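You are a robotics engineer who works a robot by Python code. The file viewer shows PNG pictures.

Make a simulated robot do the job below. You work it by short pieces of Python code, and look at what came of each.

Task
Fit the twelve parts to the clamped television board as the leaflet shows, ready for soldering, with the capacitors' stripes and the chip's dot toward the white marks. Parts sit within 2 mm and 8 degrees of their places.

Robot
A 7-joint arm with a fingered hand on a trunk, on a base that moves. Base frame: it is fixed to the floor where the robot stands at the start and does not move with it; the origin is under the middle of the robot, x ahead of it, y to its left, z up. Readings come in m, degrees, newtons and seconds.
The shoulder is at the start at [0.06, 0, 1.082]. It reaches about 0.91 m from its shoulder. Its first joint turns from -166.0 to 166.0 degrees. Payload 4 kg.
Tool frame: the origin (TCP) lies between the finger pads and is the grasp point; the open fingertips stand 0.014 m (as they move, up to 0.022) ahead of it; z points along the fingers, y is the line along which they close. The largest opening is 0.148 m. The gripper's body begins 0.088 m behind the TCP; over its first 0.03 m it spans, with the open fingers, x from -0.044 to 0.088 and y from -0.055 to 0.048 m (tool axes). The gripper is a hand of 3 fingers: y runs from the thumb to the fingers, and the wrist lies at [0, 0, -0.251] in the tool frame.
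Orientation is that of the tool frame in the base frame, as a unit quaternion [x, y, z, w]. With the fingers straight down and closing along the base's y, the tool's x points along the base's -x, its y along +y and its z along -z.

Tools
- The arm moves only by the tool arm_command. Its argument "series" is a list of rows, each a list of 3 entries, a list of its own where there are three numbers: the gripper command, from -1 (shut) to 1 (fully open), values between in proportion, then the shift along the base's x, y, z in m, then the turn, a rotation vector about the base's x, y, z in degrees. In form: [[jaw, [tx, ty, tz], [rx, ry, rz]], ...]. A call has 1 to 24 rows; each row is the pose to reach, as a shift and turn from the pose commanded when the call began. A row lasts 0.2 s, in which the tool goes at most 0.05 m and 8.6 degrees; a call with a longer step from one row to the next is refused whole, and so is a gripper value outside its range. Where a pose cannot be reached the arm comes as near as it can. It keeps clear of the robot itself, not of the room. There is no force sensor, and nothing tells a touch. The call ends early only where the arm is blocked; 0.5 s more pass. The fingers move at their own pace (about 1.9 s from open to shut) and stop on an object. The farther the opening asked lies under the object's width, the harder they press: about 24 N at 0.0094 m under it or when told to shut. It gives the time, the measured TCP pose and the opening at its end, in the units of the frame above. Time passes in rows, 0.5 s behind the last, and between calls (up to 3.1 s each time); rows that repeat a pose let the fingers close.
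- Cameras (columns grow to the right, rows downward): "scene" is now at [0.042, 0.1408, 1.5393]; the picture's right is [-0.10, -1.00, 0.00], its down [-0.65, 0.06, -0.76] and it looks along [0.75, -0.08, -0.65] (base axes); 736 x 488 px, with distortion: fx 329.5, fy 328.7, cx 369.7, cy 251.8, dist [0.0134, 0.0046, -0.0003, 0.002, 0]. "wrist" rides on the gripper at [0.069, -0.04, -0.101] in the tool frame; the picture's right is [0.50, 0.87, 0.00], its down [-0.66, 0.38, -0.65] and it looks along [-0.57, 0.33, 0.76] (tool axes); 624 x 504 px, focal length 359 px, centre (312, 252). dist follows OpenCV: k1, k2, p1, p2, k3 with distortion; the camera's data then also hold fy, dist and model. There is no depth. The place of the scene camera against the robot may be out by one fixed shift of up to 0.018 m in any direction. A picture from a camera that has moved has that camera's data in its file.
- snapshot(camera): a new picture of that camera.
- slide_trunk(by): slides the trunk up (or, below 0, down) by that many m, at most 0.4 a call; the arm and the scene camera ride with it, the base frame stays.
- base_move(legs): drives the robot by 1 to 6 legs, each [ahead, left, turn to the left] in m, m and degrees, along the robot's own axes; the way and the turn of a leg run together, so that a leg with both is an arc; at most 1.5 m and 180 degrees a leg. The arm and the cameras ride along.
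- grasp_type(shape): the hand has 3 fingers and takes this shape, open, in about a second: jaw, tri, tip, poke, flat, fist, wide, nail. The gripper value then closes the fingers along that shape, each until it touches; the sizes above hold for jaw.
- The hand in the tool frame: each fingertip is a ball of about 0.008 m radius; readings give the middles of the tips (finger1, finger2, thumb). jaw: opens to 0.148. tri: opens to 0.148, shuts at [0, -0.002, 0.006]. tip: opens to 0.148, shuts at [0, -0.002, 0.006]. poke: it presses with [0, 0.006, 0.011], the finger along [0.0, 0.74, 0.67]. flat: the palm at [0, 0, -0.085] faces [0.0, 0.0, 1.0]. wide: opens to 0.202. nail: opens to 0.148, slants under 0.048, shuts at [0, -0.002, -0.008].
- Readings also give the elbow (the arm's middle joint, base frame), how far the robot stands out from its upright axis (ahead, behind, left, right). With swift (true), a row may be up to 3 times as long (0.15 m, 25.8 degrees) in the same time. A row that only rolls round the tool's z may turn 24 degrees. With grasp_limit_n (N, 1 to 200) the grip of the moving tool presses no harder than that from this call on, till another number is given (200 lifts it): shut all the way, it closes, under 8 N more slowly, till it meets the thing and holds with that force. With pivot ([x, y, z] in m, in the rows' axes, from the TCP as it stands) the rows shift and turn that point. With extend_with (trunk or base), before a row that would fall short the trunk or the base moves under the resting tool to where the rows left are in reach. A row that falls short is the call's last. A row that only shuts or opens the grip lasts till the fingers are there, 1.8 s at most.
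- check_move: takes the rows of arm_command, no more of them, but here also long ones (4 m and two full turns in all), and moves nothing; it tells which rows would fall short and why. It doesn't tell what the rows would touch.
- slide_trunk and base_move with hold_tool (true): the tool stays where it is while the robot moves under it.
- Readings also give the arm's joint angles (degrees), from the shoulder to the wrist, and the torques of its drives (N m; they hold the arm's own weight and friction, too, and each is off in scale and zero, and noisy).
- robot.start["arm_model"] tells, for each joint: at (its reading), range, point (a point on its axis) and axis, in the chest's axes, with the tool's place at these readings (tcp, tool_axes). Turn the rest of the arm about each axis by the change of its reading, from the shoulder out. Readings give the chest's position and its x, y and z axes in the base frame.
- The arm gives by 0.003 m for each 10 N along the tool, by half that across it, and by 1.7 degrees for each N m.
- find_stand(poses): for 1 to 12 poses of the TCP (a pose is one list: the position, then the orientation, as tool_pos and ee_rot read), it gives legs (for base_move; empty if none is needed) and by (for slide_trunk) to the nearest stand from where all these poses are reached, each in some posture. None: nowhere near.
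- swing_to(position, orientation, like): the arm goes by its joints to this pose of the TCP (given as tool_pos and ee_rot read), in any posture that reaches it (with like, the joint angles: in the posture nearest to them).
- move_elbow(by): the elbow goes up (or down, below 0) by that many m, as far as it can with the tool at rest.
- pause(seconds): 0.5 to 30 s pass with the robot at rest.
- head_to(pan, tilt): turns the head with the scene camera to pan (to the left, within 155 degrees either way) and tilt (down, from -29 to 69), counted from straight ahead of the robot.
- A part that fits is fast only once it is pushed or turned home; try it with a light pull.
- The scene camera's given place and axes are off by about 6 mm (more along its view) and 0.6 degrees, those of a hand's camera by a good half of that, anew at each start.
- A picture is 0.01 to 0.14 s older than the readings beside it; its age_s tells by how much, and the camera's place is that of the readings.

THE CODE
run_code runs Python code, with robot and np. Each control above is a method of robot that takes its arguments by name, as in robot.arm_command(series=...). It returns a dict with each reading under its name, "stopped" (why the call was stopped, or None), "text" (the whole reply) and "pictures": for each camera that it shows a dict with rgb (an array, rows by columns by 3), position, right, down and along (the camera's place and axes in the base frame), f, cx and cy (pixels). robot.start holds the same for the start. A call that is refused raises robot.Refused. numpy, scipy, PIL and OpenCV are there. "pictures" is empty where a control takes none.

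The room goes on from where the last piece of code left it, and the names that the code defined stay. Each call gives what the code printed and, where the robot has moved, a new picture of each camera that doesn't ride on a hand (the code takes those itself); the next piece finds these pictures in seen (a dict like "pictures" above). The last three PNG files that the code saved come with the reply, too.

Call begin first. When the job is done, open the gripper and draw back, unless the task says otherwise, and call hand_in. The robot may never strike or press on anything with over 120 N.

Request:
begin()

```text
The code runs in /workdir/runs/start0.
t: 0.0
tool_pos: [0.2904, -0.186, 1.0982]
ee_rot: [0.0, 1.0, 0.0, 0.0]
finger_gap: 0.1478
shape: jaw
fingertips: [[0.0709, 0.0409, 0.0065], [-0.0704, 0.041, 0.0066], [0.0, -0.0819, 0.0062]]
joint angles: [-15.1, -14.8, -45.3, 118.8, -11.0, 72.0, -115.8]
joint torques: [0.62, -1.13, 2.02, -6.37, -0.1, 0.02, 0.02]
elbow: [0.0087, -0.0438, 1.4114]
trunk travel left (down, up): [-0.517, 0.073]
robot x, y, heading: [-0.0044, -0.0005, -0.0]
stands out: [0.374, 0.285, 0.327, 0.277]
chest position: [-0.0008, 0.0001, 1.0819]
chest axes: [[1.0, 0.0, 0.0], [0.0, 1.0, 0.0], [0.0, 0.0, 1.0]]
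head pan, tilt: [-5.7, 40.8]
at 0 s; pictures: scene
```

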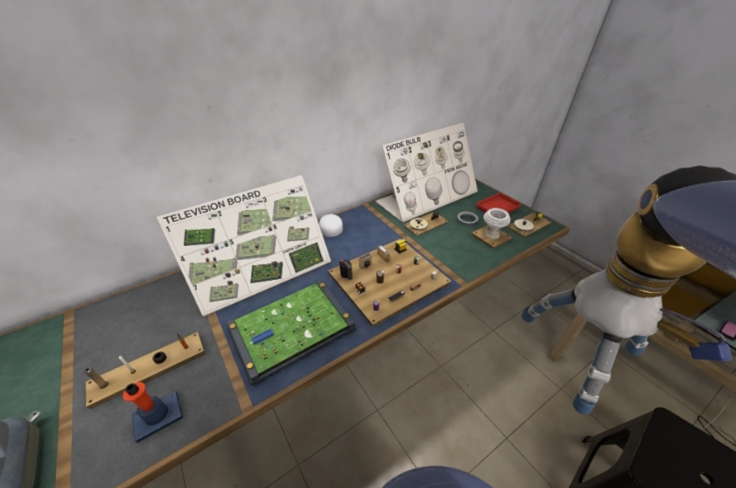

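```python
import pprint
s=robot.start
for k,v in s.items():
    if k!='pictures': print(k, v)
p=s['pictures']
for k,v in p.items():
    print(k,{a:(b if a!='rgb' else b.shape) for a,b in v.items()})
from PIL import Image
im=Image.fromarray(p['scene']['rgb'])
im.crop((140,150,480,400)).resize((1360,1000),Image.LANCZOS).save('a.png')
```

```text
stopped None
text t: 0.0
tool_pos: [0.2904, -0.186, 1.0982]
ee_rot: [0.0, 1.0, 0.0, 0.0]
finger_gap: 0.1478
shape: jaw
fingertips: [[0.0709, 0.0409, 0.0065], [-0.0704, 0.041, 0.0066], [0.0, -0.0819, 0.0062]]
joint angles: [-15.1, -14.8, -45.3, 118.8, -11.0, 72.0, -115.8]
joint torques: [0.62, -1.13, 2.02, -6.37, -0.1, 0.02, 0.02]
elbow: [0.0087, -0.0438, 1.4114]
trunk travel left (down, up): [-0.517, 0.073]
robot x, y, heading: [-0.0044, -0.0005, -0.0]
stands out: [0.374, 0.285, 0.327, 0.277]
chest position: [-0.0008, 0.0001, 1.0819]
chest axes: [[1.0, 0.0, 0.0], [0.0, 1.0, 0.0], [0.0, 0.0, 1.0]]
head pan, tilt: [-5.7, 40.8]
t 0.0
tool_pos [0.2904, -0.186, 1.0982]
ee_rot [0.0, 1.0, 0.0, 0.0]
finger_gap 0.1478
shape jaw
fingertips [[0.0709, 0.0409, 0.0065], [-0.0704, 0.041, 0.0066], [0.0, -0.0819, 0.0062]]
joint angles [-15.1, -14.8, -45.3, 118.8, -11.0, 72.0, -115.8]
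joint torques [0.62, -1.13, 2.02, -6.37, -0.1, 0.02, 0.02]
elbow [0.0087, -0.0438, 1.4114]
trunk travel left (down, up) [-0.517, 0.073]
robot x, y, heading [-0.0044, -0.0005, -0.0]
stands out [0.374, 0.285, 0.327, 0.277]
chest position [-0.0008, 0.0001, 1.0819]
chest axes [[1.0, 0.0, 0.0], [0.0, 1.0, 0.0], [0.0, 0.0, 1.0]]
head pan, tilt [-5.7, 40.8]
arm_model {'at': [-15.12, -14.79, -45.32, 118.85, -11.0, 71.99, -115.8], 'range': [[-164.0, 164.0], [-84.0, 118.0], [-147.0, 147.0], [2.0, 147.0], [-164.0, 164.0], [-115.0, 115.0], [-172.0, 172.0]], 'point': [[0.06, 0.0, -0.1617], [0.06, 0.0, 0.0002], [0.0351, -0.0068, 0.0978], [0.0078, -0.041, 0.3322], [0.1034, -0.095, 0.3343], [0.2917, -0.1859, 0.2662], [0.2917, -0.1859, 0.1962]], 'axis': [[0.0, 0.0, -1.0], [-0.2608, 0.9654, 0.0], [-0.2464, -0.0666, 0.9669], [0.4803, 0.8581, 0.1815], [0.8562, -0.4138, -0.3093], [0.4351, 0.9004, 0.0], [0.0, 0.0, -1.0]], 'slides': [False, False, False, False, False, False, False], 'tcp': [0.2917, -0.1859, 0.0156], 'tool_axes': [[-1.0, -0.0001, 0.0], [-0.0001, 1.0, 0.0], [0.0, 0.0, -1.0]]}
scene {'position': array([0.042 , 0.1408, 1.5393]), 'right': array([-0.0992, -0.9951,  0.    ]), 'down': array([-0.6499,  0.0648, -0.7573]), 'along': array([ 0.7535, -0.0751, -0.6531]), 'f': 329.5, 'cx': 369.7, 'cy': 251.8, 'fy': 328.7, 'dist': array([ 0.0134,  0.0046, -0.0003,  0.002 ,  0.    ]), 'model': 'radial', 'age_s': 0.024, 'rgb': (488, 736, 3)}
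wrist {'position': array([ 0.223 , -0.2243,  1.1975]), 'right': array([-4.992e-01,  8.665e-01,  5.000e-04]), 'down': array([0.6554, 0.3773, 0.6542]), 'along': array([ 0.5667,  0.3268, -0.7562]), 'f': 359.2, 'cx': 312.0, 'cy': 252.0, 'age_s': 0.043, 'rgb': (504, 624, 3)}
at 0 s; pictures: a.png
```

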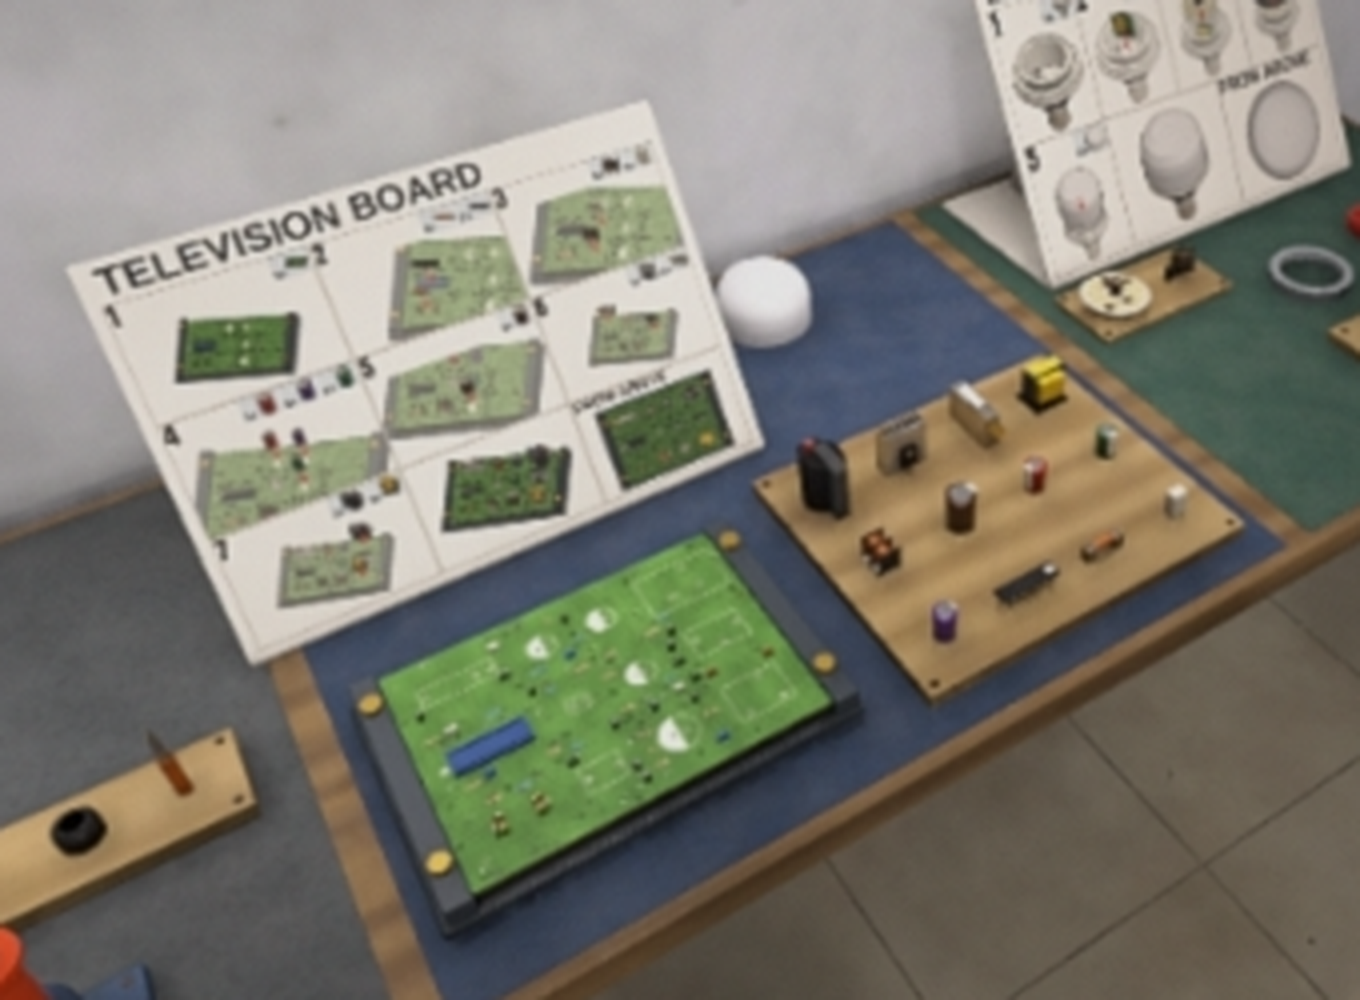

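```python
import cv2, time
from scipy.spatial.transform import Rotation as Rot
def ray(c,uv):
    uv=np.array(uv,float).reshape(-1,1,2)
    K=np.array([[c['f'],0,c['cx']],[0,c.get('fy',c['f']),c['cy']],[0,0,1]])
    d=np.array(c.get('dist',np.zeros(5)),float)
    n=cv2.undistortPoints(uv,K,d).reshape(-1,2)
    r=n[:,:1]*c['right']+n[:,1:]*c['down']+c['along']
    return r/np.linalg.norm(r,axis=1,keepdims=True)
def onz(c,uv,z):
    r=ray(c,uv); t=(z-c['position'][2])/r[:,2]
    return c['position']+r*t[:,None]
def proj(c,P):
    P=np.array(P,float).reshape(-1,3)-c['position']
    X=np.stack([P@c['right'],P@c['down'],P@c['along']],1)
    K=np.array([[c['f'],0,c['cx']],[0,c.get('fy',c['f']),c['cy']],[0,0,1]])
    d=np.array(c.get('dist',np.zeros(5)),float)
    return cv2.projectPoints(X,np.zeros(3),np.zeros(3),K,d)[0].reshape(-1,2)
def tri(obs):
    A=np.zeros((3,3));b=np.zeros(3)
    for c,uv in obs:
        r=ray(c,uv)[0];M=np.eye(3)-np.outer(r,r);A+=M;b+=M@c['position']
    X=np.linalg.solve(A,b)
    return X,[np.round(proj(c,X)[0]-uv,1) for c,uv in obs]
def save(c,name,box=None,sc=2):
    im=Image.fromarray(c['rgb'] if isinstance(c,dict) else c)
    if box: im=im.crop(box)
    im.resize((int(im.width*sc),int(im.height*sc)),Image.LANCZOS).save(name)
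np.set_printoptions(precision=4,suppress=True,linewidth=160)
S0=p['scene'];W0=p['wrist']
save(W0,'w.png')
for z in (0.7,0.8,0.9):
    print(z,onz(S0,[(247,412),(467,290),(150,470),(568,229),(300,330),(390,280)],z))
```

```text
0.7 [[ 0.4323  0.409   0.7   ]
 [ 0.7771 -0.2676  0.7   ]
 [ 0.3285  0.5967  0.7   ]
 [ 1.0739 -0.799   0.7   ]
 [ 0.6665  0.2928  0.7   ]
 [ 0.8504 -0.0121  0.7   ]]
0.8 [[ 0.3858  0.3771  0.8   ]
 [ 0.6895 -0.2189  0.8   ]
 [ 0.2944  0.5424  0.8   ]
 [ 0.951  -0.687   0.8   ]
 [ 0.5921  0.2747  0.8   ]
 [ 0.7541  0.0061  0.8   ]]
0.9 [[ 0.3393  0.3451  0.9   ]
 [ 0.6019 -0.1703  0.9   ]
 [ 0.2602  0.4881  0.9   ]
 [ 0.828  -0.5751  0.9   ]
 [ 0.5176  0.2566  0.9   ]
 [ 0.6578  0.0243  0.9   ]]
at 0 s; pictures: w.png
```

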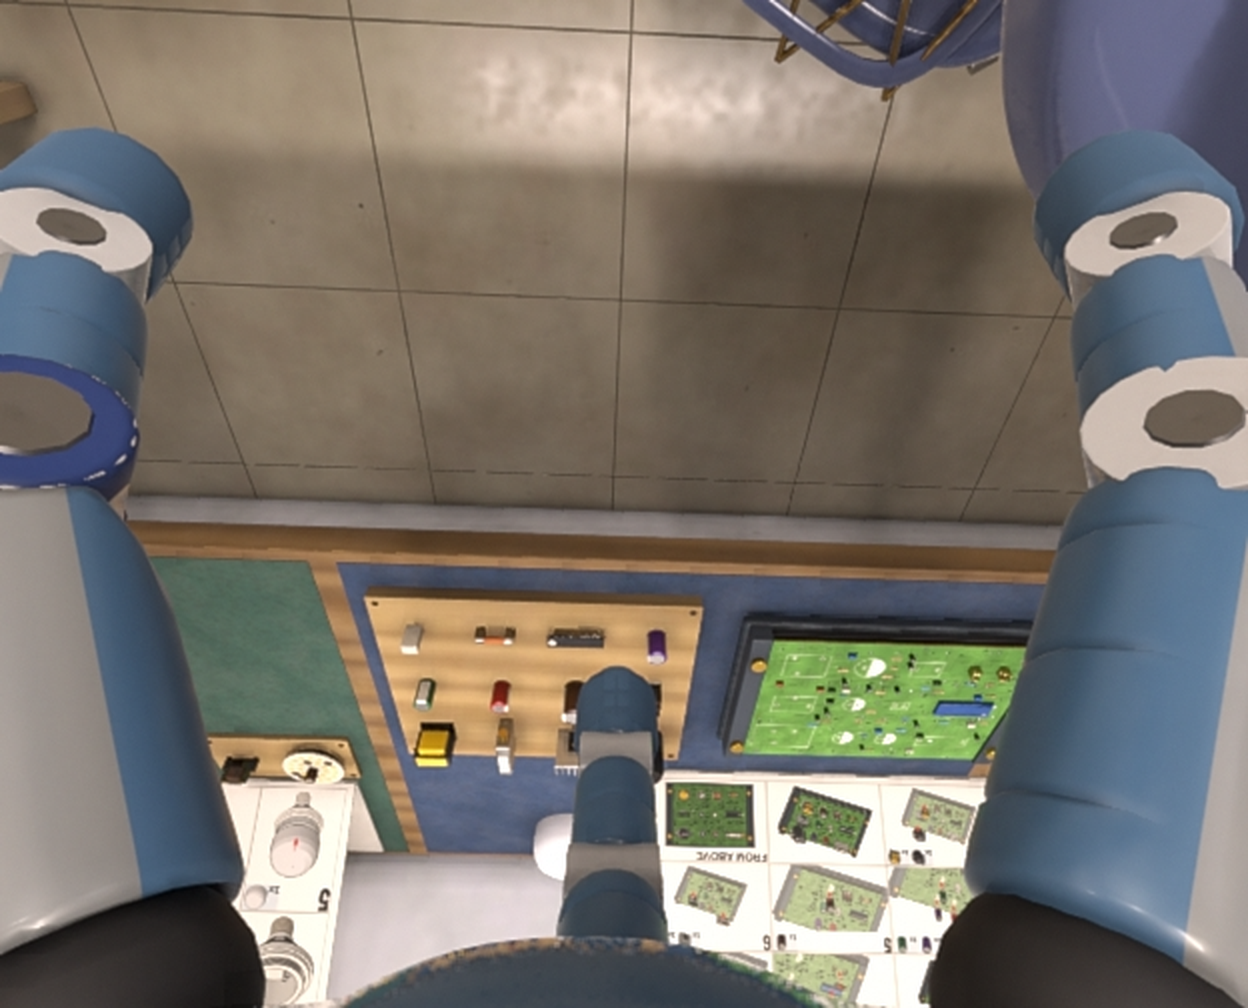

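```python
z=lambda u,v:(140+u/4-0.375,150+v/4-0.375)
h=lambda u,v:(u/2-.25,v/2-.25)
for a,b in [(z(934,683),h(693,612)),(z(1230,522),h(374,603)),(z(766,484),h(671,756)),(z(823,662),h(759,665)),(z(728,540),h(737,746))]:
    print(tri([(S0,a),(W0,b)]))
```

```text
(array([0.6196, 0.0737, 0.7771]), [array([-0.1,  0.7]), array([-0.6,  0.9])])
(array([ 0.7511, -0.1774,  0.7785]), [array([-0.4,  1.2]), array([-1.7,  1.8])])
(array([0.8406, 0.1909, 0.7731]), [array([-0.1,  0.5]), array([-0.4,  0.6])])
(array([0.6299, 0.1511, 0.7986]), [array([-0.1,  0.4]), array([-0.3,  0.6])])
(array([0.7584, 0.2195, 0.7944]), [array([-0.1,  0.5]), array([-0.4,  0.7])])
at 0 s; pictures: none, as the robot has not moved
```

```python
ims=[]
for pan,tilt in [(-70,60),(27,65),(100,60)]:
    r=robot.head_to(pan=pan,tilt=tilt)
    c=r['pictures'].get('scene') or robot.snapshot(camera='scene')['pictures']['scene']
    ims.append(c)
    save(c,f'h{pan}.png',sc=1.3)
print(r['text'])
```

```text
t: 5.7
tool_pos: [0.2904, -0.186, 1.0982]
ee_rot: [0.0, 1.0, 0.0, 0.0]
finger_gap: 0.1478
shape: jaw
fingertips: [[0.0709, 0.0409, 0.0065], [-0.0704, 0.041, 0.0066], [0.0, -0.0819, 0.0062]]
joint angles: [-15.1, -14.8, -45.3, 118.8, -11.0, 72.0, -115.8]
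joint torques: [0.56, -1.08, 2.01, -6.45, -0.07, 0.03, 0.02]
elbow: [0.0087, -0.0438, 1.4114]
trunk travel left (down, up): [-0.517, 0.073]
robot x, y, heading: [-0.0044, -0.0005, -0.0]
stands out: [0.374, 0.285, 0.282, 0.277]
chest position: [-0.0008, 0.0001, 1.0819]
chest axes: [[1.0, 0.0, 0.0], [0.0, 1.0, 0.0], [0.0, 0.0, 1.0]]
head pan, tilt: [99.9, 60.0]
at 6 s; pictures: scene, h-70.png, h27.png, h100.png
```

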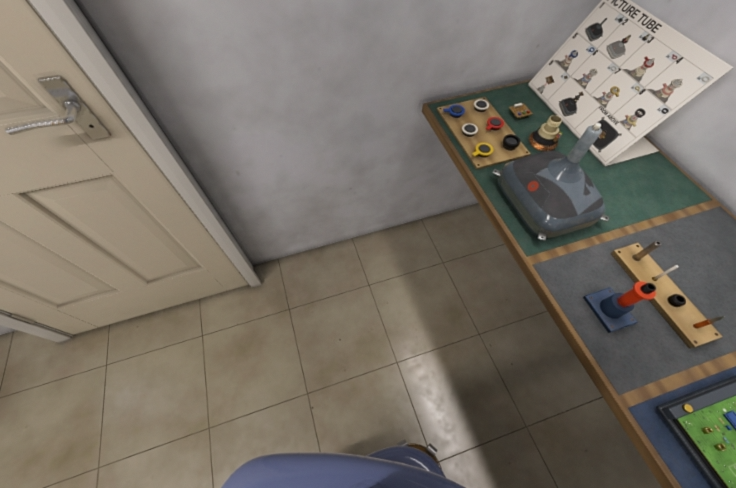

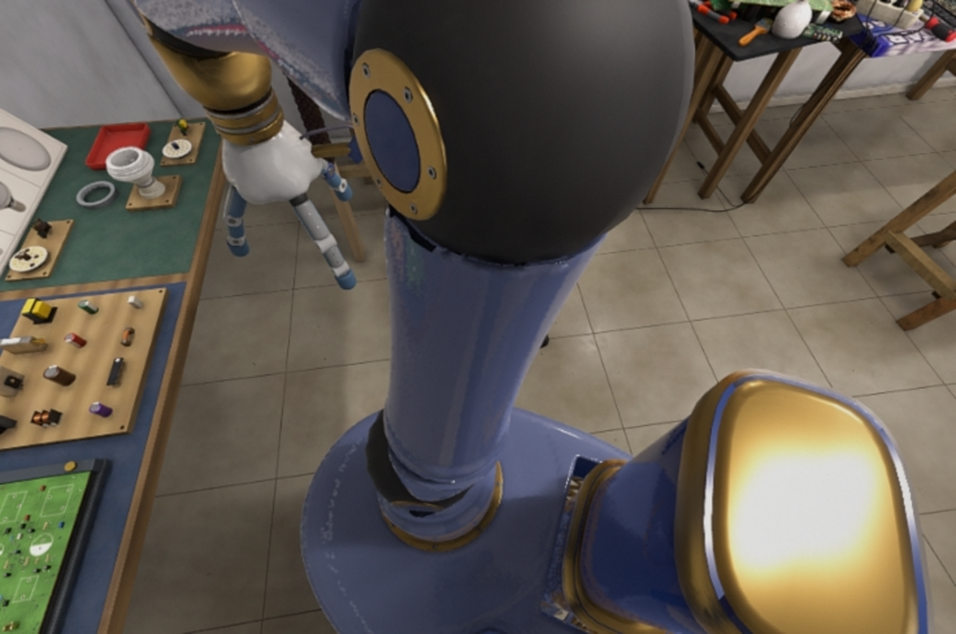

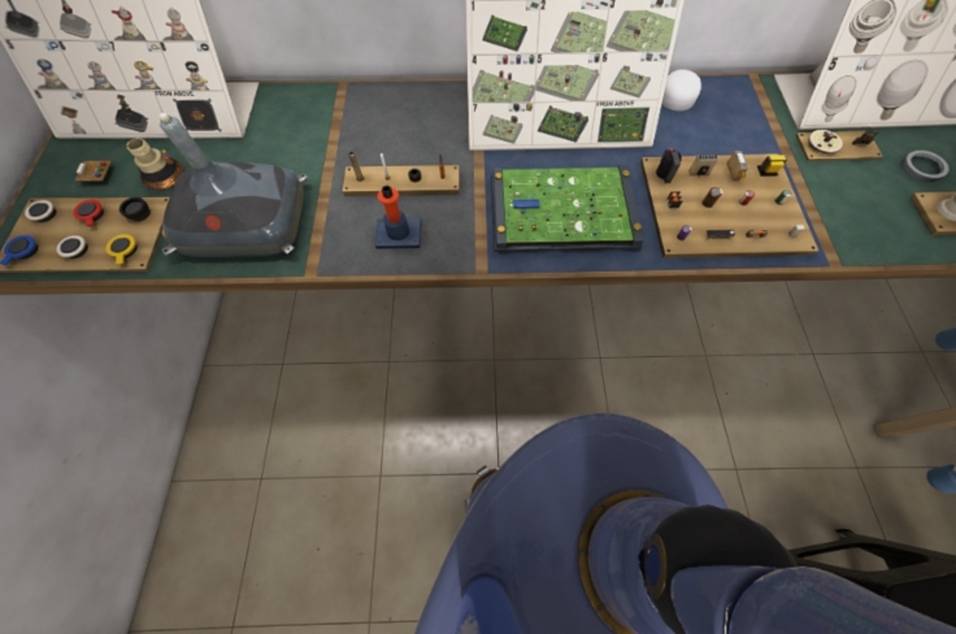

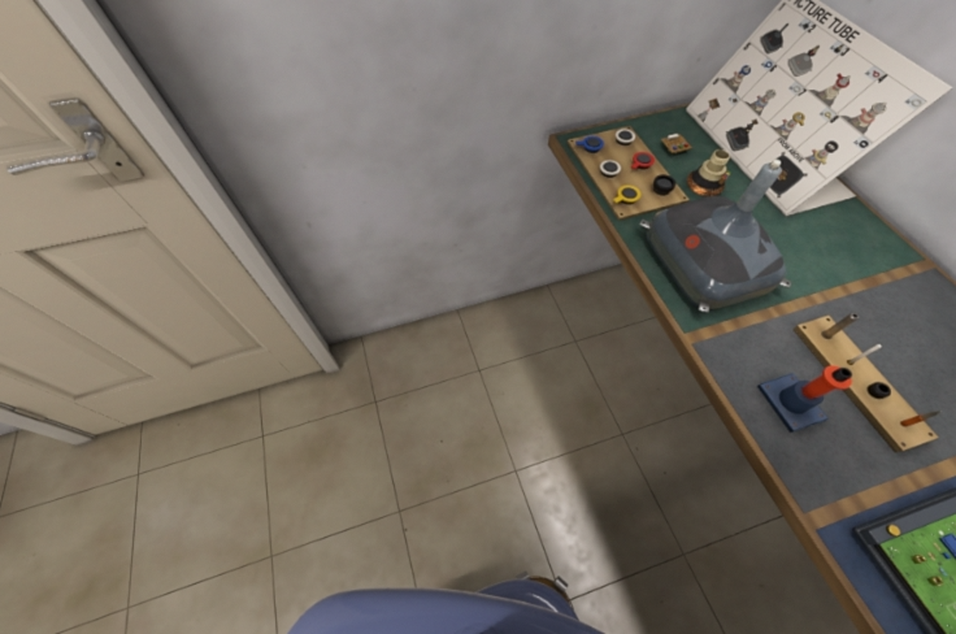

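```python
th=np.radians(27.6); N=np.array([np.cos(th),np.sin(th),0]); L=np.array([-np.sin(th),np.cos(th),0])
for uv,zz in [((585,441),0),((660,408),0.45),((660,408),0.6),((605,487),0.45),((556,358),0)]:
    P=onz(S0,[uv],zz)[0]; print(P, P@N,P@L)
P=onz(ims[1],[(843/1.3,535/1.3)],0)[0];print(P,P@N,P@L)
```

```text
[ 0.4981 -0.8226  0.    ] 0.060350674613115884 -0.9597790650856455
[ 0.4374 -0.8362  0.45  ] 0.00017540480348513361 -0.9436769109023005
[ 0.3829 -0.7017  0.6   ] 0.014259297294410873 -0.7992269052037297
[ 0.2517 -0.5253  0.45  ] -0.020294353049977547 -0.582198892482261
[ 0.8834 -0.9098  0.    ] 0.3613282598871748 -1.2155714843693148
[ 0.4993 -0.8245  0.    ] 0.06048848746929178 -0.9619931262918308
at 6 s; pictures: none, as the robot has not moved
```

```python
r=robot.base_move(legs=[[0,0,27.6],[0.2,0,0]])
print(r['text'])
r=robot.head_to(pan=-100,tilt=55)
```

```text
t: 9.3
tool_pos: [0.5179, 0.0708, 1.0969]
ee_rot: [-0.248, 0.969, 0.0, -0.001]
finger_gap: 0.1478
shape: jaw
fingertips: [[0.0709, 0.0409, 0.0065], [-0.0704, 0.041, 0.0066], [0.0, -0.0819, 0.0062]]
joint angles: [-15.1, -14.8, -45.3, 118.8, -11.0, 72.0, -115.8]
joint torques: [0.59, -0.87, 1.96, -6.43, -0.04, 0.08, 0.01]
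elbow: [0.2019, 0.0633, 1.4138]
trunk travel left (down, up): [-0.517, 0.073]
robot x, y, heading: [0.1733, 0.094, 28.6]
stands out: [0.375, 0.353, 0.312, 0.312]
chest position: [0.1733, 0.094, 1.0813]
chest axes: [[0.8775, 0.4796, -0.0003], [-0.4796, 0.8775, 0.0], [0.0003, 0.0002, 1.0]]
head pan, tilt: [99.9, 60.0]
at 13 s; pictures: scene
```

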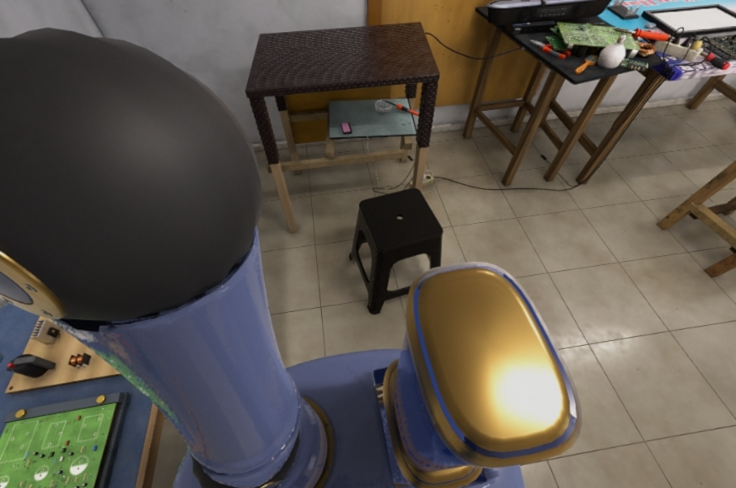

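```python
c=seen['scene']
for uv,zz in [((373,312),0),((380,255),0.45)]:
    P=onz(c,[uv],zz)[0]; print(P, P@N,P@L)
r=robot.base_move(legs=[[0,-0.19,-1.0]])
print(r['text'])
r=robot.head_to(pan=-10,tilt=52)
```

```text
[ 0.2816 -0.5461  0.    ] -0.0034543988632711954 -0.6144507196392427
[ 0.2705 -0.5882  0.45  ] -0.032856592360250694 -0.6466064666590514
t: 14.6
tool_pos: [0.607, -0.103, 1.0973]
ee_rot: [-0.24, 0.971, 0.0, 0.0]
finger_gap: 0.1478
shape: jaw
fingertips: [[0.0709, 0.0409, 0.0065], [-0.0704, 0.041, 0.0066], [0.0, -0.0819, 0.0062]]
joint angles: [-15.1, -14.8, -45.3, 118.8, -11.0, 72.0, -115.8]
joint torques: [0.55, -1.17, 1.96, -6.41, 0.01, 0.03, -0.02]
elbow: [0.2914, -0.1086, 1.4159]
trunk travel left (down, up): [-0.517, 0.073]
robot x, y, heading: [0.2631, -0.07, 27.7]
stands out: [0.374, 0.353, 0.295, 0.32]
chest position: [0.2628, -0.0725, 1.0822]
chest axes: [[0.8849, 0.4658, 0.0], [-0.4658, 0.8849, 0.0004], [0.0002, -0.0003, 1.0]]
head pan, tilt: [-100.0, 55.0]
at 17 s; pictures: scene
```

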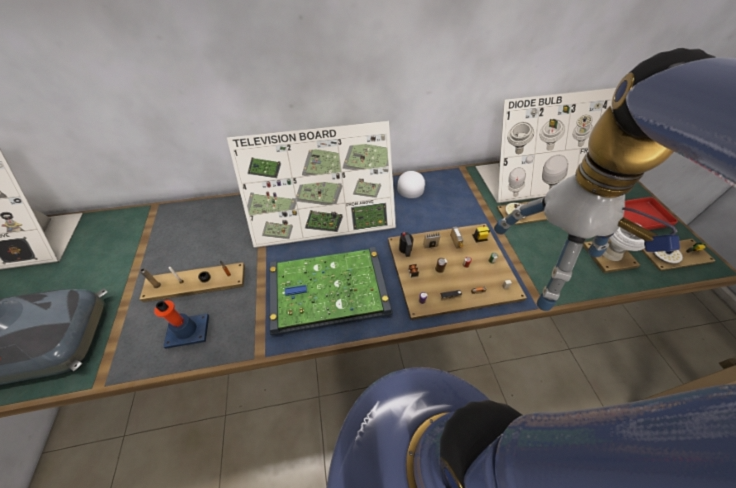

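```python
S1=seen['scene']
BM=np.stack([N,L,[0,0,1.]],1)   # bench->base
def toB(P): return np.array(P)@BM
def frB(P): return np.array(P)@BM.T
for a,b in [((157,216.5),(227,137)),((302,175),(389,121)),((202.5,316),(253,247)),((331,261),(396,227))]:
    X,e=tri([(S0,a),(S1,b)]); print(toB(X),e)
print(toB(r['tool_pos']), toB(r['chest position']))
ST={'p':np.array(r['tool_pos']),'R':Rot.from_quat(r['ee_rot']),'g':1.0,'r':r}
def sync(r):
    ST['p']=np.array(r['tool_pos']);ST['R']=Rot.from_quat(r['ee_rot']);ST['r']=r
RB=Rot.from_matrix(BM)
RD=Rot.from_quat([0,1,0,0])
def ori(yaw=0,pitch=0,roll=0):
    # tool down, yaw about z, then tilt (pitch>0: fingers point into the bench) in bench axes
    return RB*Rot.from_euler('x',roll,degrees=True)*Rot.from_euler('y',-pitch,degrees=True)*Rot.from_euler('z',yaw,degrees=True)*RD
def rows_to(pB=None,R=None,g=None,step=0.04,astep=7.5,hold=0):
    p1=ST['p'] if pB is None else frB(pB); R1=ST['R'] if R is None else R; g1=ST['g'] if g is None else g
    d=p1-ST['p']; rv=(R1*ST['R'].inv()).as_rotvec(degrees=True)
    n=int(max(1,np.ceil(np.linalg.norm(d)/step),np.ceil(np.linalg.norm(rv)/astep)))
    return p1,R1,g1,d,rv,n
def go(pB=None,R=None,g=None,step=0.04,astep=7.5,hold=0,quiet=False,**kw):
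    p1,R1,g1,d,rv,n=rows_to(pB,R,g,step,astep)
    done=0;p0=ST['p'].copy();R0=ST['R']
    fr=[(i+1)/n for i in range(n)]+[1.0]*hold
    f0=0
    while fr:
        ch=fr[:24];fr=fr[24:]
        rows=[[float(g1),(d*(f-f0)).tolist(),(rv*(f-f0)).tolist()] for f in ch]
        r=robot.arm_command(series=rows,**kw)
        f0=ch[-1]
        ST['p']=p0+d*f0;ST['R']=Rot.from_rotvec(rv*f0,degrees=True)*R0;ST['g']=g1;ST['r']=r
        if r['stopped']:
            print('STOPPED',r['stopped']); print(r['text']); sync(r); return r
    if not quiet: rep(r)
    return r
def rep(r):
    e=(Rot.from_quat(r['ee_rot'])*ST['R'].inv()).as_rotvec(degrees=True)
    print('t',r['t'],'pB',toB(r['tool_pos']),'err mm',np.round(toB(np.array(r['tool_pos'])-ST['p'])*1000,1),'deg',np.round(toB(e),2),'gap',r['finger_gap'],'q',r['joint angles'])
def chk(pB,R):
    p1,R1,g1,d,rv,n=rows_to(pB,R)
    return robot.check_move(series=[[float(g1),d.tolist(),rv.tolist()]])['text']
def snap(cam='wrist'):
    r=robot.snapshot(camera=cam); c=r['pictures'][cam]
    rr=r if 'tool_pos' in r else ST['r']
    c['tp']=np.array(rr['tool_pos']);c['tq']=np.array(rr['ee_rot']);c['cp']=ST['p'].copy();c['cq']=ST['R'].as_quat();c['tips']=np.array(rr['fingertips']);c['q']=np.array(rr['joint angles'])
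    return c
r=robot.snapshot(camera='wrist');print(r.keys(),r['text'])
```

```text
[1.0354 0.1808 1.0297] [array([-0.4, -0.4]), array([0.2, 0.5])]
[ 1.047  -0.2486  1.0249] [array([-0.1, -0.2]), array([0.1, 0.3])]
[0.8796 0.181  0.7675] [array([-0.3, -0.2]), array([0.2, 0.3])]
[ 0.8957 -0.2518  0.7556] [array([-0.1, -0.1]), array([0.1, 0.1])]
[ 0.4899 -0.3716  1.0974] [ 0.1989 -0.186   1.0815]
dict_keys(['stopped', 'text', 'taken', 'pictures']) taken
at 17 s; pictures: none, as the robot has not moved
```

```python
CO=np.array([0.069,-0.04,-0.101])
def tcp_for_cam(camB,R): return np.array(camB)-toB(R.apply(CO))
R=ori(-30,35)
pB=tcp_for_cam([0.68,-0.035,1.06],R);print(pB)
print(chk(pB,R))
```

```text
[ 0.8033 -0.0349  1.023 ]
every row is in reach
fingertips at the last pose, as now bent (base frame): [[0.669, 0.391, 0.994], [0.791, 0.375, 1.065], [0.735, 0.265, 0.994]]
at 17 s; pictures: scene
```

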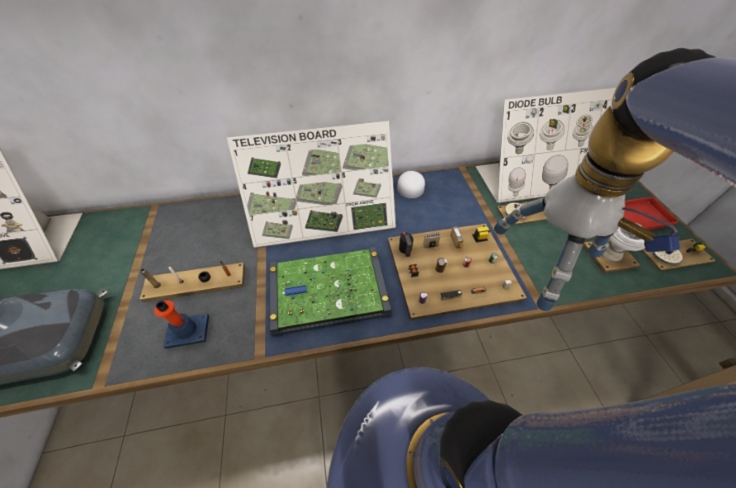

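```python
r=go(pB,R)
c=snap(); LF=[c]
def saverot(c,name,sc=2,box=None):
    a=c['rgb'] if box is None else c['rgb'][box[1]:box[3],box[0]:box[2]]
    save(np.ascontiguousarray(a[::-1,::-1]),name,sc=sc)
saverot(c,'w.png')
```

```text
t 19.5 pB [ 0.8001 -0.038   1.0202] err mm [-3.1 -3.2 -2.8] deg [-0.11  0.02 -0.04] gap 0.1478 q [-41.6, 20.6, -25.6, 107.4, -7.8, 20.9, -33.3]
at 19 s; pictures: scene, w.png
```

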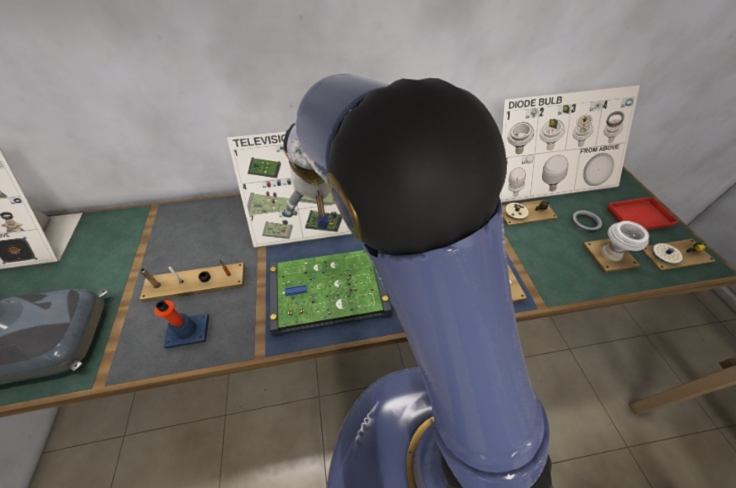

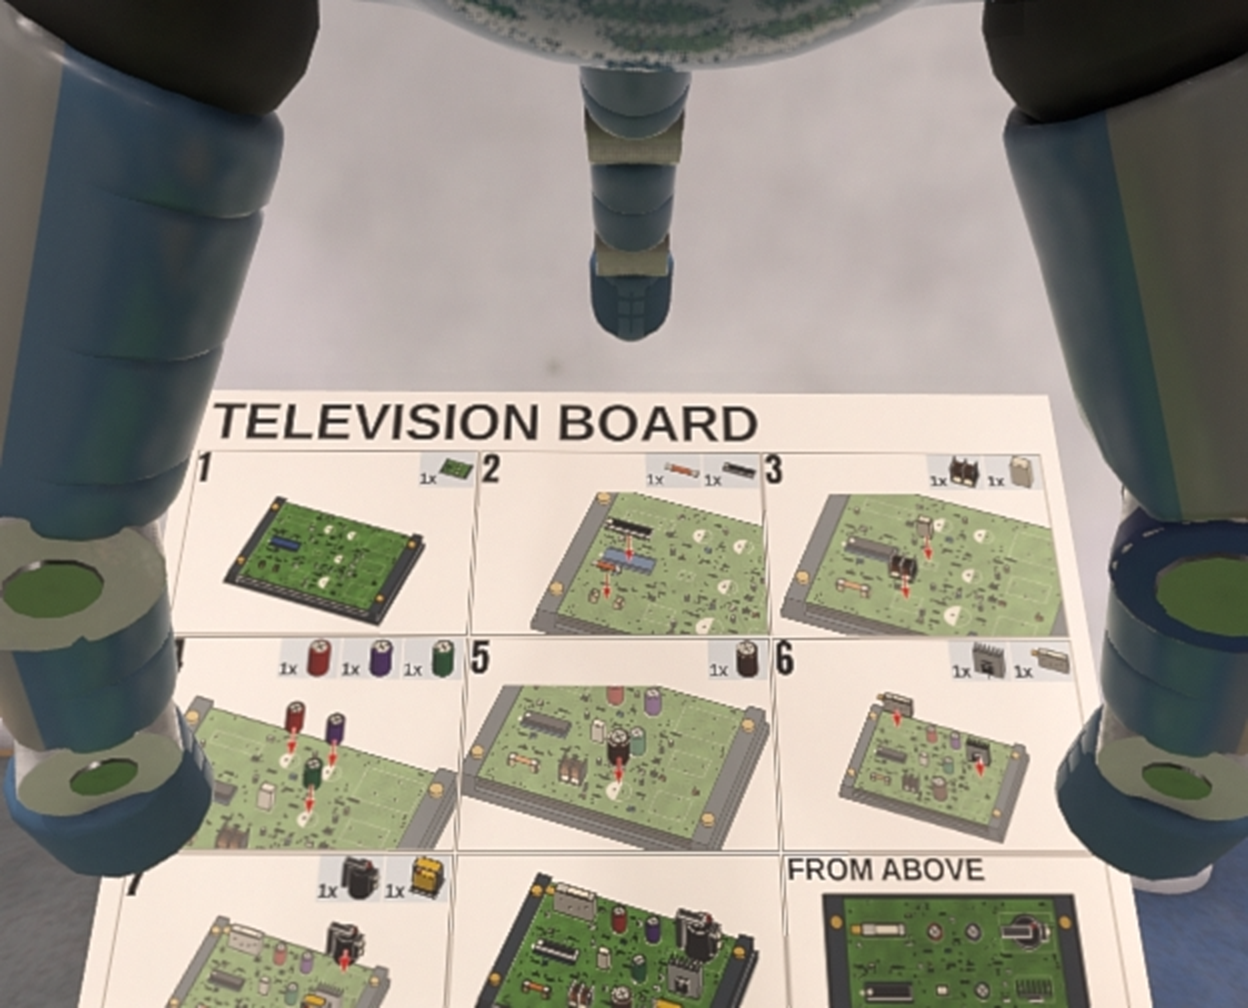

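```python
r=robot.pause(seconds=0.5);rep(r)
X,e=tri([(S1,(389,121)),(c,(99.2,306.7)),(S0,(302,175))]);print(toB(X),e)
nL=np.array([-0.866,0,0.5]); 
def leafpt(y,s): return np.array([0.89+0.5*s,y,0.765+0.866*s])
R=ori(-30,32)
pB=tcp_for_cam(leafpt(-0.15,0.065)+0.215*nL,R);print(pB)
print(chk(pB,R))
r=go(pB,R,hold=2)
c=snap();LF.append(c);saverot(c,'w.png')
```

```text
t 20.0 pB [ 0.8004 -0.0379  1.02  ] err mm [-2.9 -3.1 -3. ] deg [-0.1  -0.17  0.08] gap 0.1478 q [-41.6, 20.5, -25.7, 107.6, -7.9, 20.6, -33.3]
[ 1.0483 -0.2508  1.0226] [array([0.7, 0.7]), array([3.7, 1.9]), array([0.4, 0.1])]
[ 0.8575 -0.1499  0.8854]
every row is in reach
fingertips at the last pose, as now bent (base frame): [[0.769, 0.313, 0.858], [0.894, 0.299, 0.924], [0.835, 0.187, 0.858]]
t 21.6 pB [ 0.8586 -0.1493  0.8859] err mm [1.2 0.6 0.5] deg [-0.09 -0.1  -0.25] gap 0.1478 q [-7.6, 38.0, -4.3, 103.0, -1.7, 7.2, -53.1]
at 22 s; pictures: scene, w.png
```

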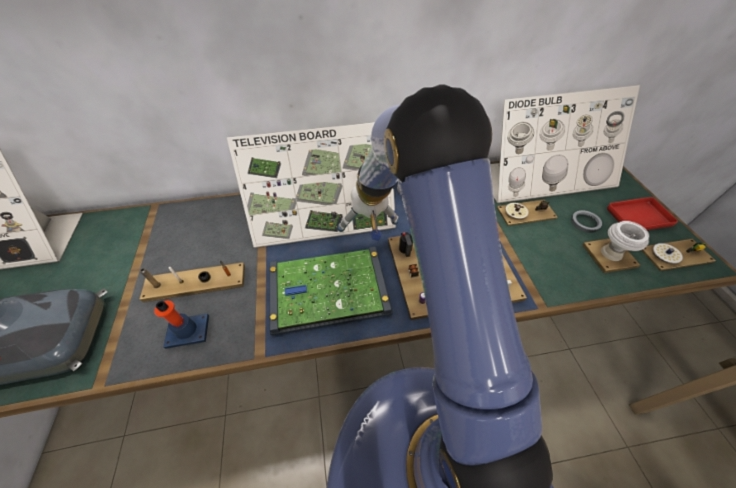

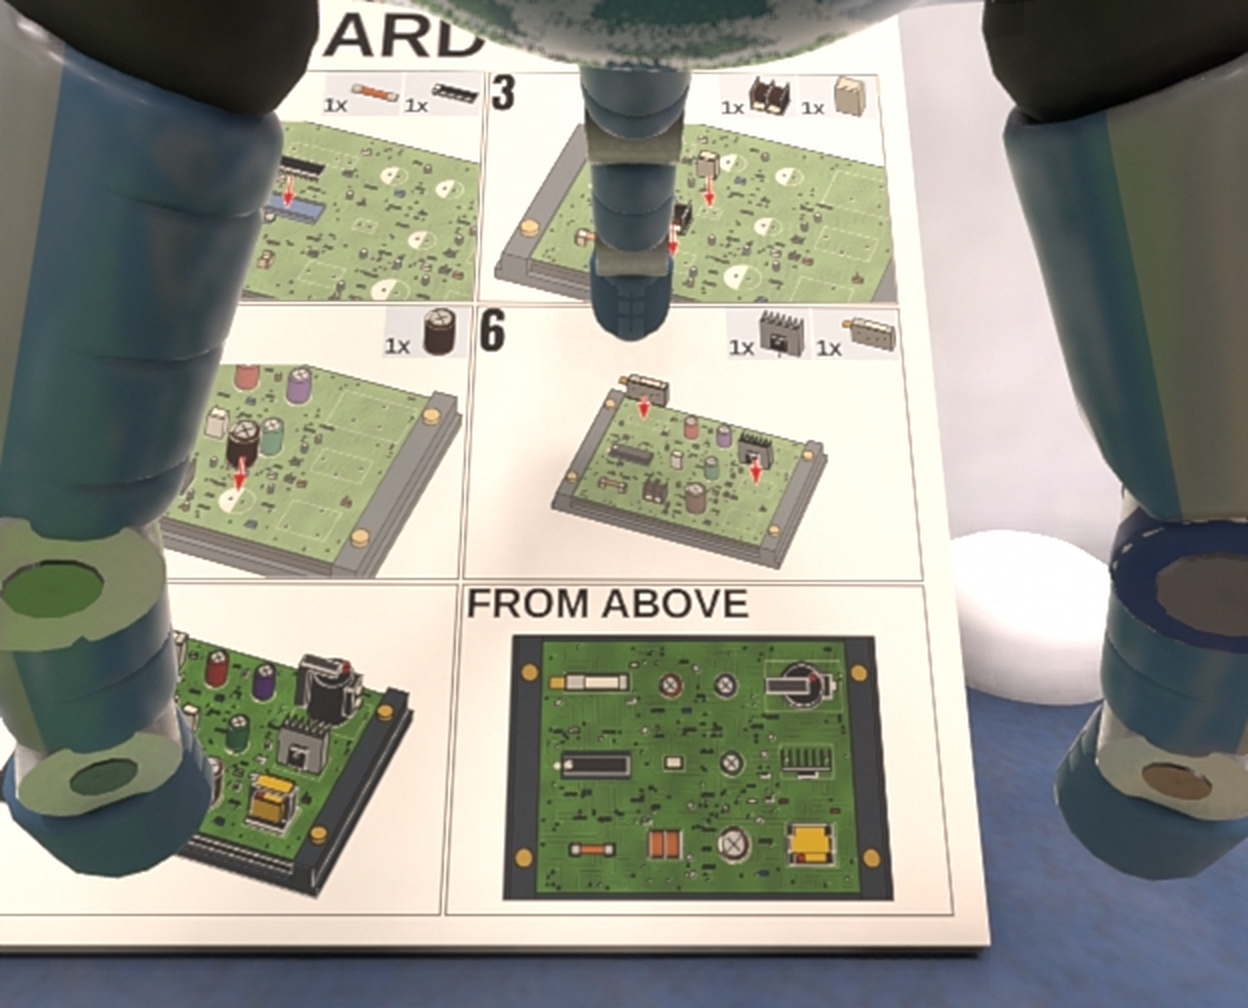

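```python
print(r['text'])
saverot(c,'a.png',sc=5,box=(160,40,390,220))
R=ori(-30,40)
pB=tcp_for_cam(leafpt(0.035,0.06)+0.205*nL,R);print(pB)
r=go(pB,R,hold=2);print(r['text'])
c=snap();LF.append(c);saverot(c,'w1.png')
pB=tcp_for_cam(leafpt(-0.035,0.19)+0.205*nL,R);print(pB)
r=go(pB,R,hold=2);print(r['text'])
c=snap();LF.append(c);saverot(c,'w2.png')
```

```text
t: 21.6
tool_pos: [0.8301, 0.2655, 0.8859]
ee_rot: [0.022, 0.961, 0.132, 0.243]
finger_gap: 0.1478
shape: jaw
fingertips: [[0.0709, 0.0409, 0.0065], [-0.0704, 0.041, 0.0066], [0.0, -0.0819, 0.0062]]
joint angles: [-7.6, 38.0, -4.3, 103.0, -1.7, 7.2, -53.1]
joint torques: [0.3, -12.21, 0.11, -5.17, -0.06, -0.76, 0.06]
elbow: [0.5094, 0.0881, 1.3233]
joints allow a turn about the tool's z of: [290.0, -180.0]
trunk travel left (down, up): [-0.517, 0.073]
robot x, y, heading: [0.2628, -0.0696, 27.7]
stands out: [0.744, 0.353, 0.325, 0.32]
chest position: [0.2627, -0.0726, 1.0815]
chest axes: [[0.8849, 0.4658, -0.0002], [-0.4658, 0.8849, 0.0], [0.0002, 0.0001, 1.0]]
head pan, tilt: [-10.1, 52.1]
[0.8685 0.0351 0.8934]
t 23.9 pB [0.8694 0.0323 0.8955] err mm [ 0.9 -2.9  2.1] deg [ 0.11  0.08 -0.12] gap 0.1478 q [-46.1, 46.7, -28.8, 95.0, 5.0, 6.6, -32.5]
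t: 23.9
tool_pos: [0.7555, 0.4314, 0.8955]
ee_rot: [0.021, 0.94, 0.165, 0.299]
finger_gap: 0.1478
shape: jaw
fingertips: [[0.0709, 0.0409, 0.0065], [-0.0704, 0.041, 0.0066], [0.0, -0.0819, 0.0062]]
joint angles: [-46.1, 46.7, -28.8, 95.0, 5.0, 6.6, -32.5]
joint torques: [0.74, -13.12, -2.27, -5.52, -0.12, -0.72, -0.03]
elbow: [0.4062, 0.208, 1.2887]
joints allow a turn about the tool's z of: [260.0, -210.0]
trunk travel left (down, up): [-0.517, 0.073]
robot x, y, heading: [0.2628, -0.0696, 27.7]
stands out: [0.75, 0.353, 0.325, 0.32]
chest position: [0.2626, -0.0725, 1.0815]
chest axes: [[0.8849, 0.4659, -0.0001], [-0.4659, 0.8849, -0.0001], [0.0001, 0.0001, 1.0]]
head pan, tilt: [-10.1, 52.1]
[ 0.9335 -0.0349  1.0059]
t 25.4 pB [ 0.9335 -0.0339  1.0088] err mm [0.1 1.  2.9] deg [ 0.11  0.08 -0.12] gap 0.1478 q [-31.3, 39.9, -23.6, 81.1, 8.8, 22.9, -48.7]
t: 25.4
tool_pos: [0.843, 0.4025, 1.0088]
ee_rot: [0.021, 0.94, 0.165, 0.299]
finger_gap: 0.1478
shape: jaw
fingertips: [[0.0709, 0.0409, 0.0065], [-0.0704, 0.041, 0.0066], [0.0, -0.0819, 0.0062]]
joint angles: [-31.3, 39.9, -23.6, 81.1, 8.8, 22.9, -48.7]
joint torques: [0.53, -12.67, -1.64, -6.69, -0.1, -0.87, 0.05]
elbow: [0.4501, 0.1561, 1.3181]
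joints allow a turn about the tool's z of: [260.0, -170.0]
trunk travel left (down, up): [-0.517, 0.073]
robot x, y, heading: [0.2628, -0.0696, 27.7]
stands out: [0.814, 0.353, 0.325, 0.32]
chest position: [0.2626, -0.0726, 1.0819]
chest axes: [[0.8849, 0.4659, -0.0001], [-0.4659, 0.8849, 0.0], [0.0001, 0.0001, 1.0]]
head pan, tilt: [-10.1, 52.1]
at 25 s; pictures: scene, a.png, w1.png, w2.png
```

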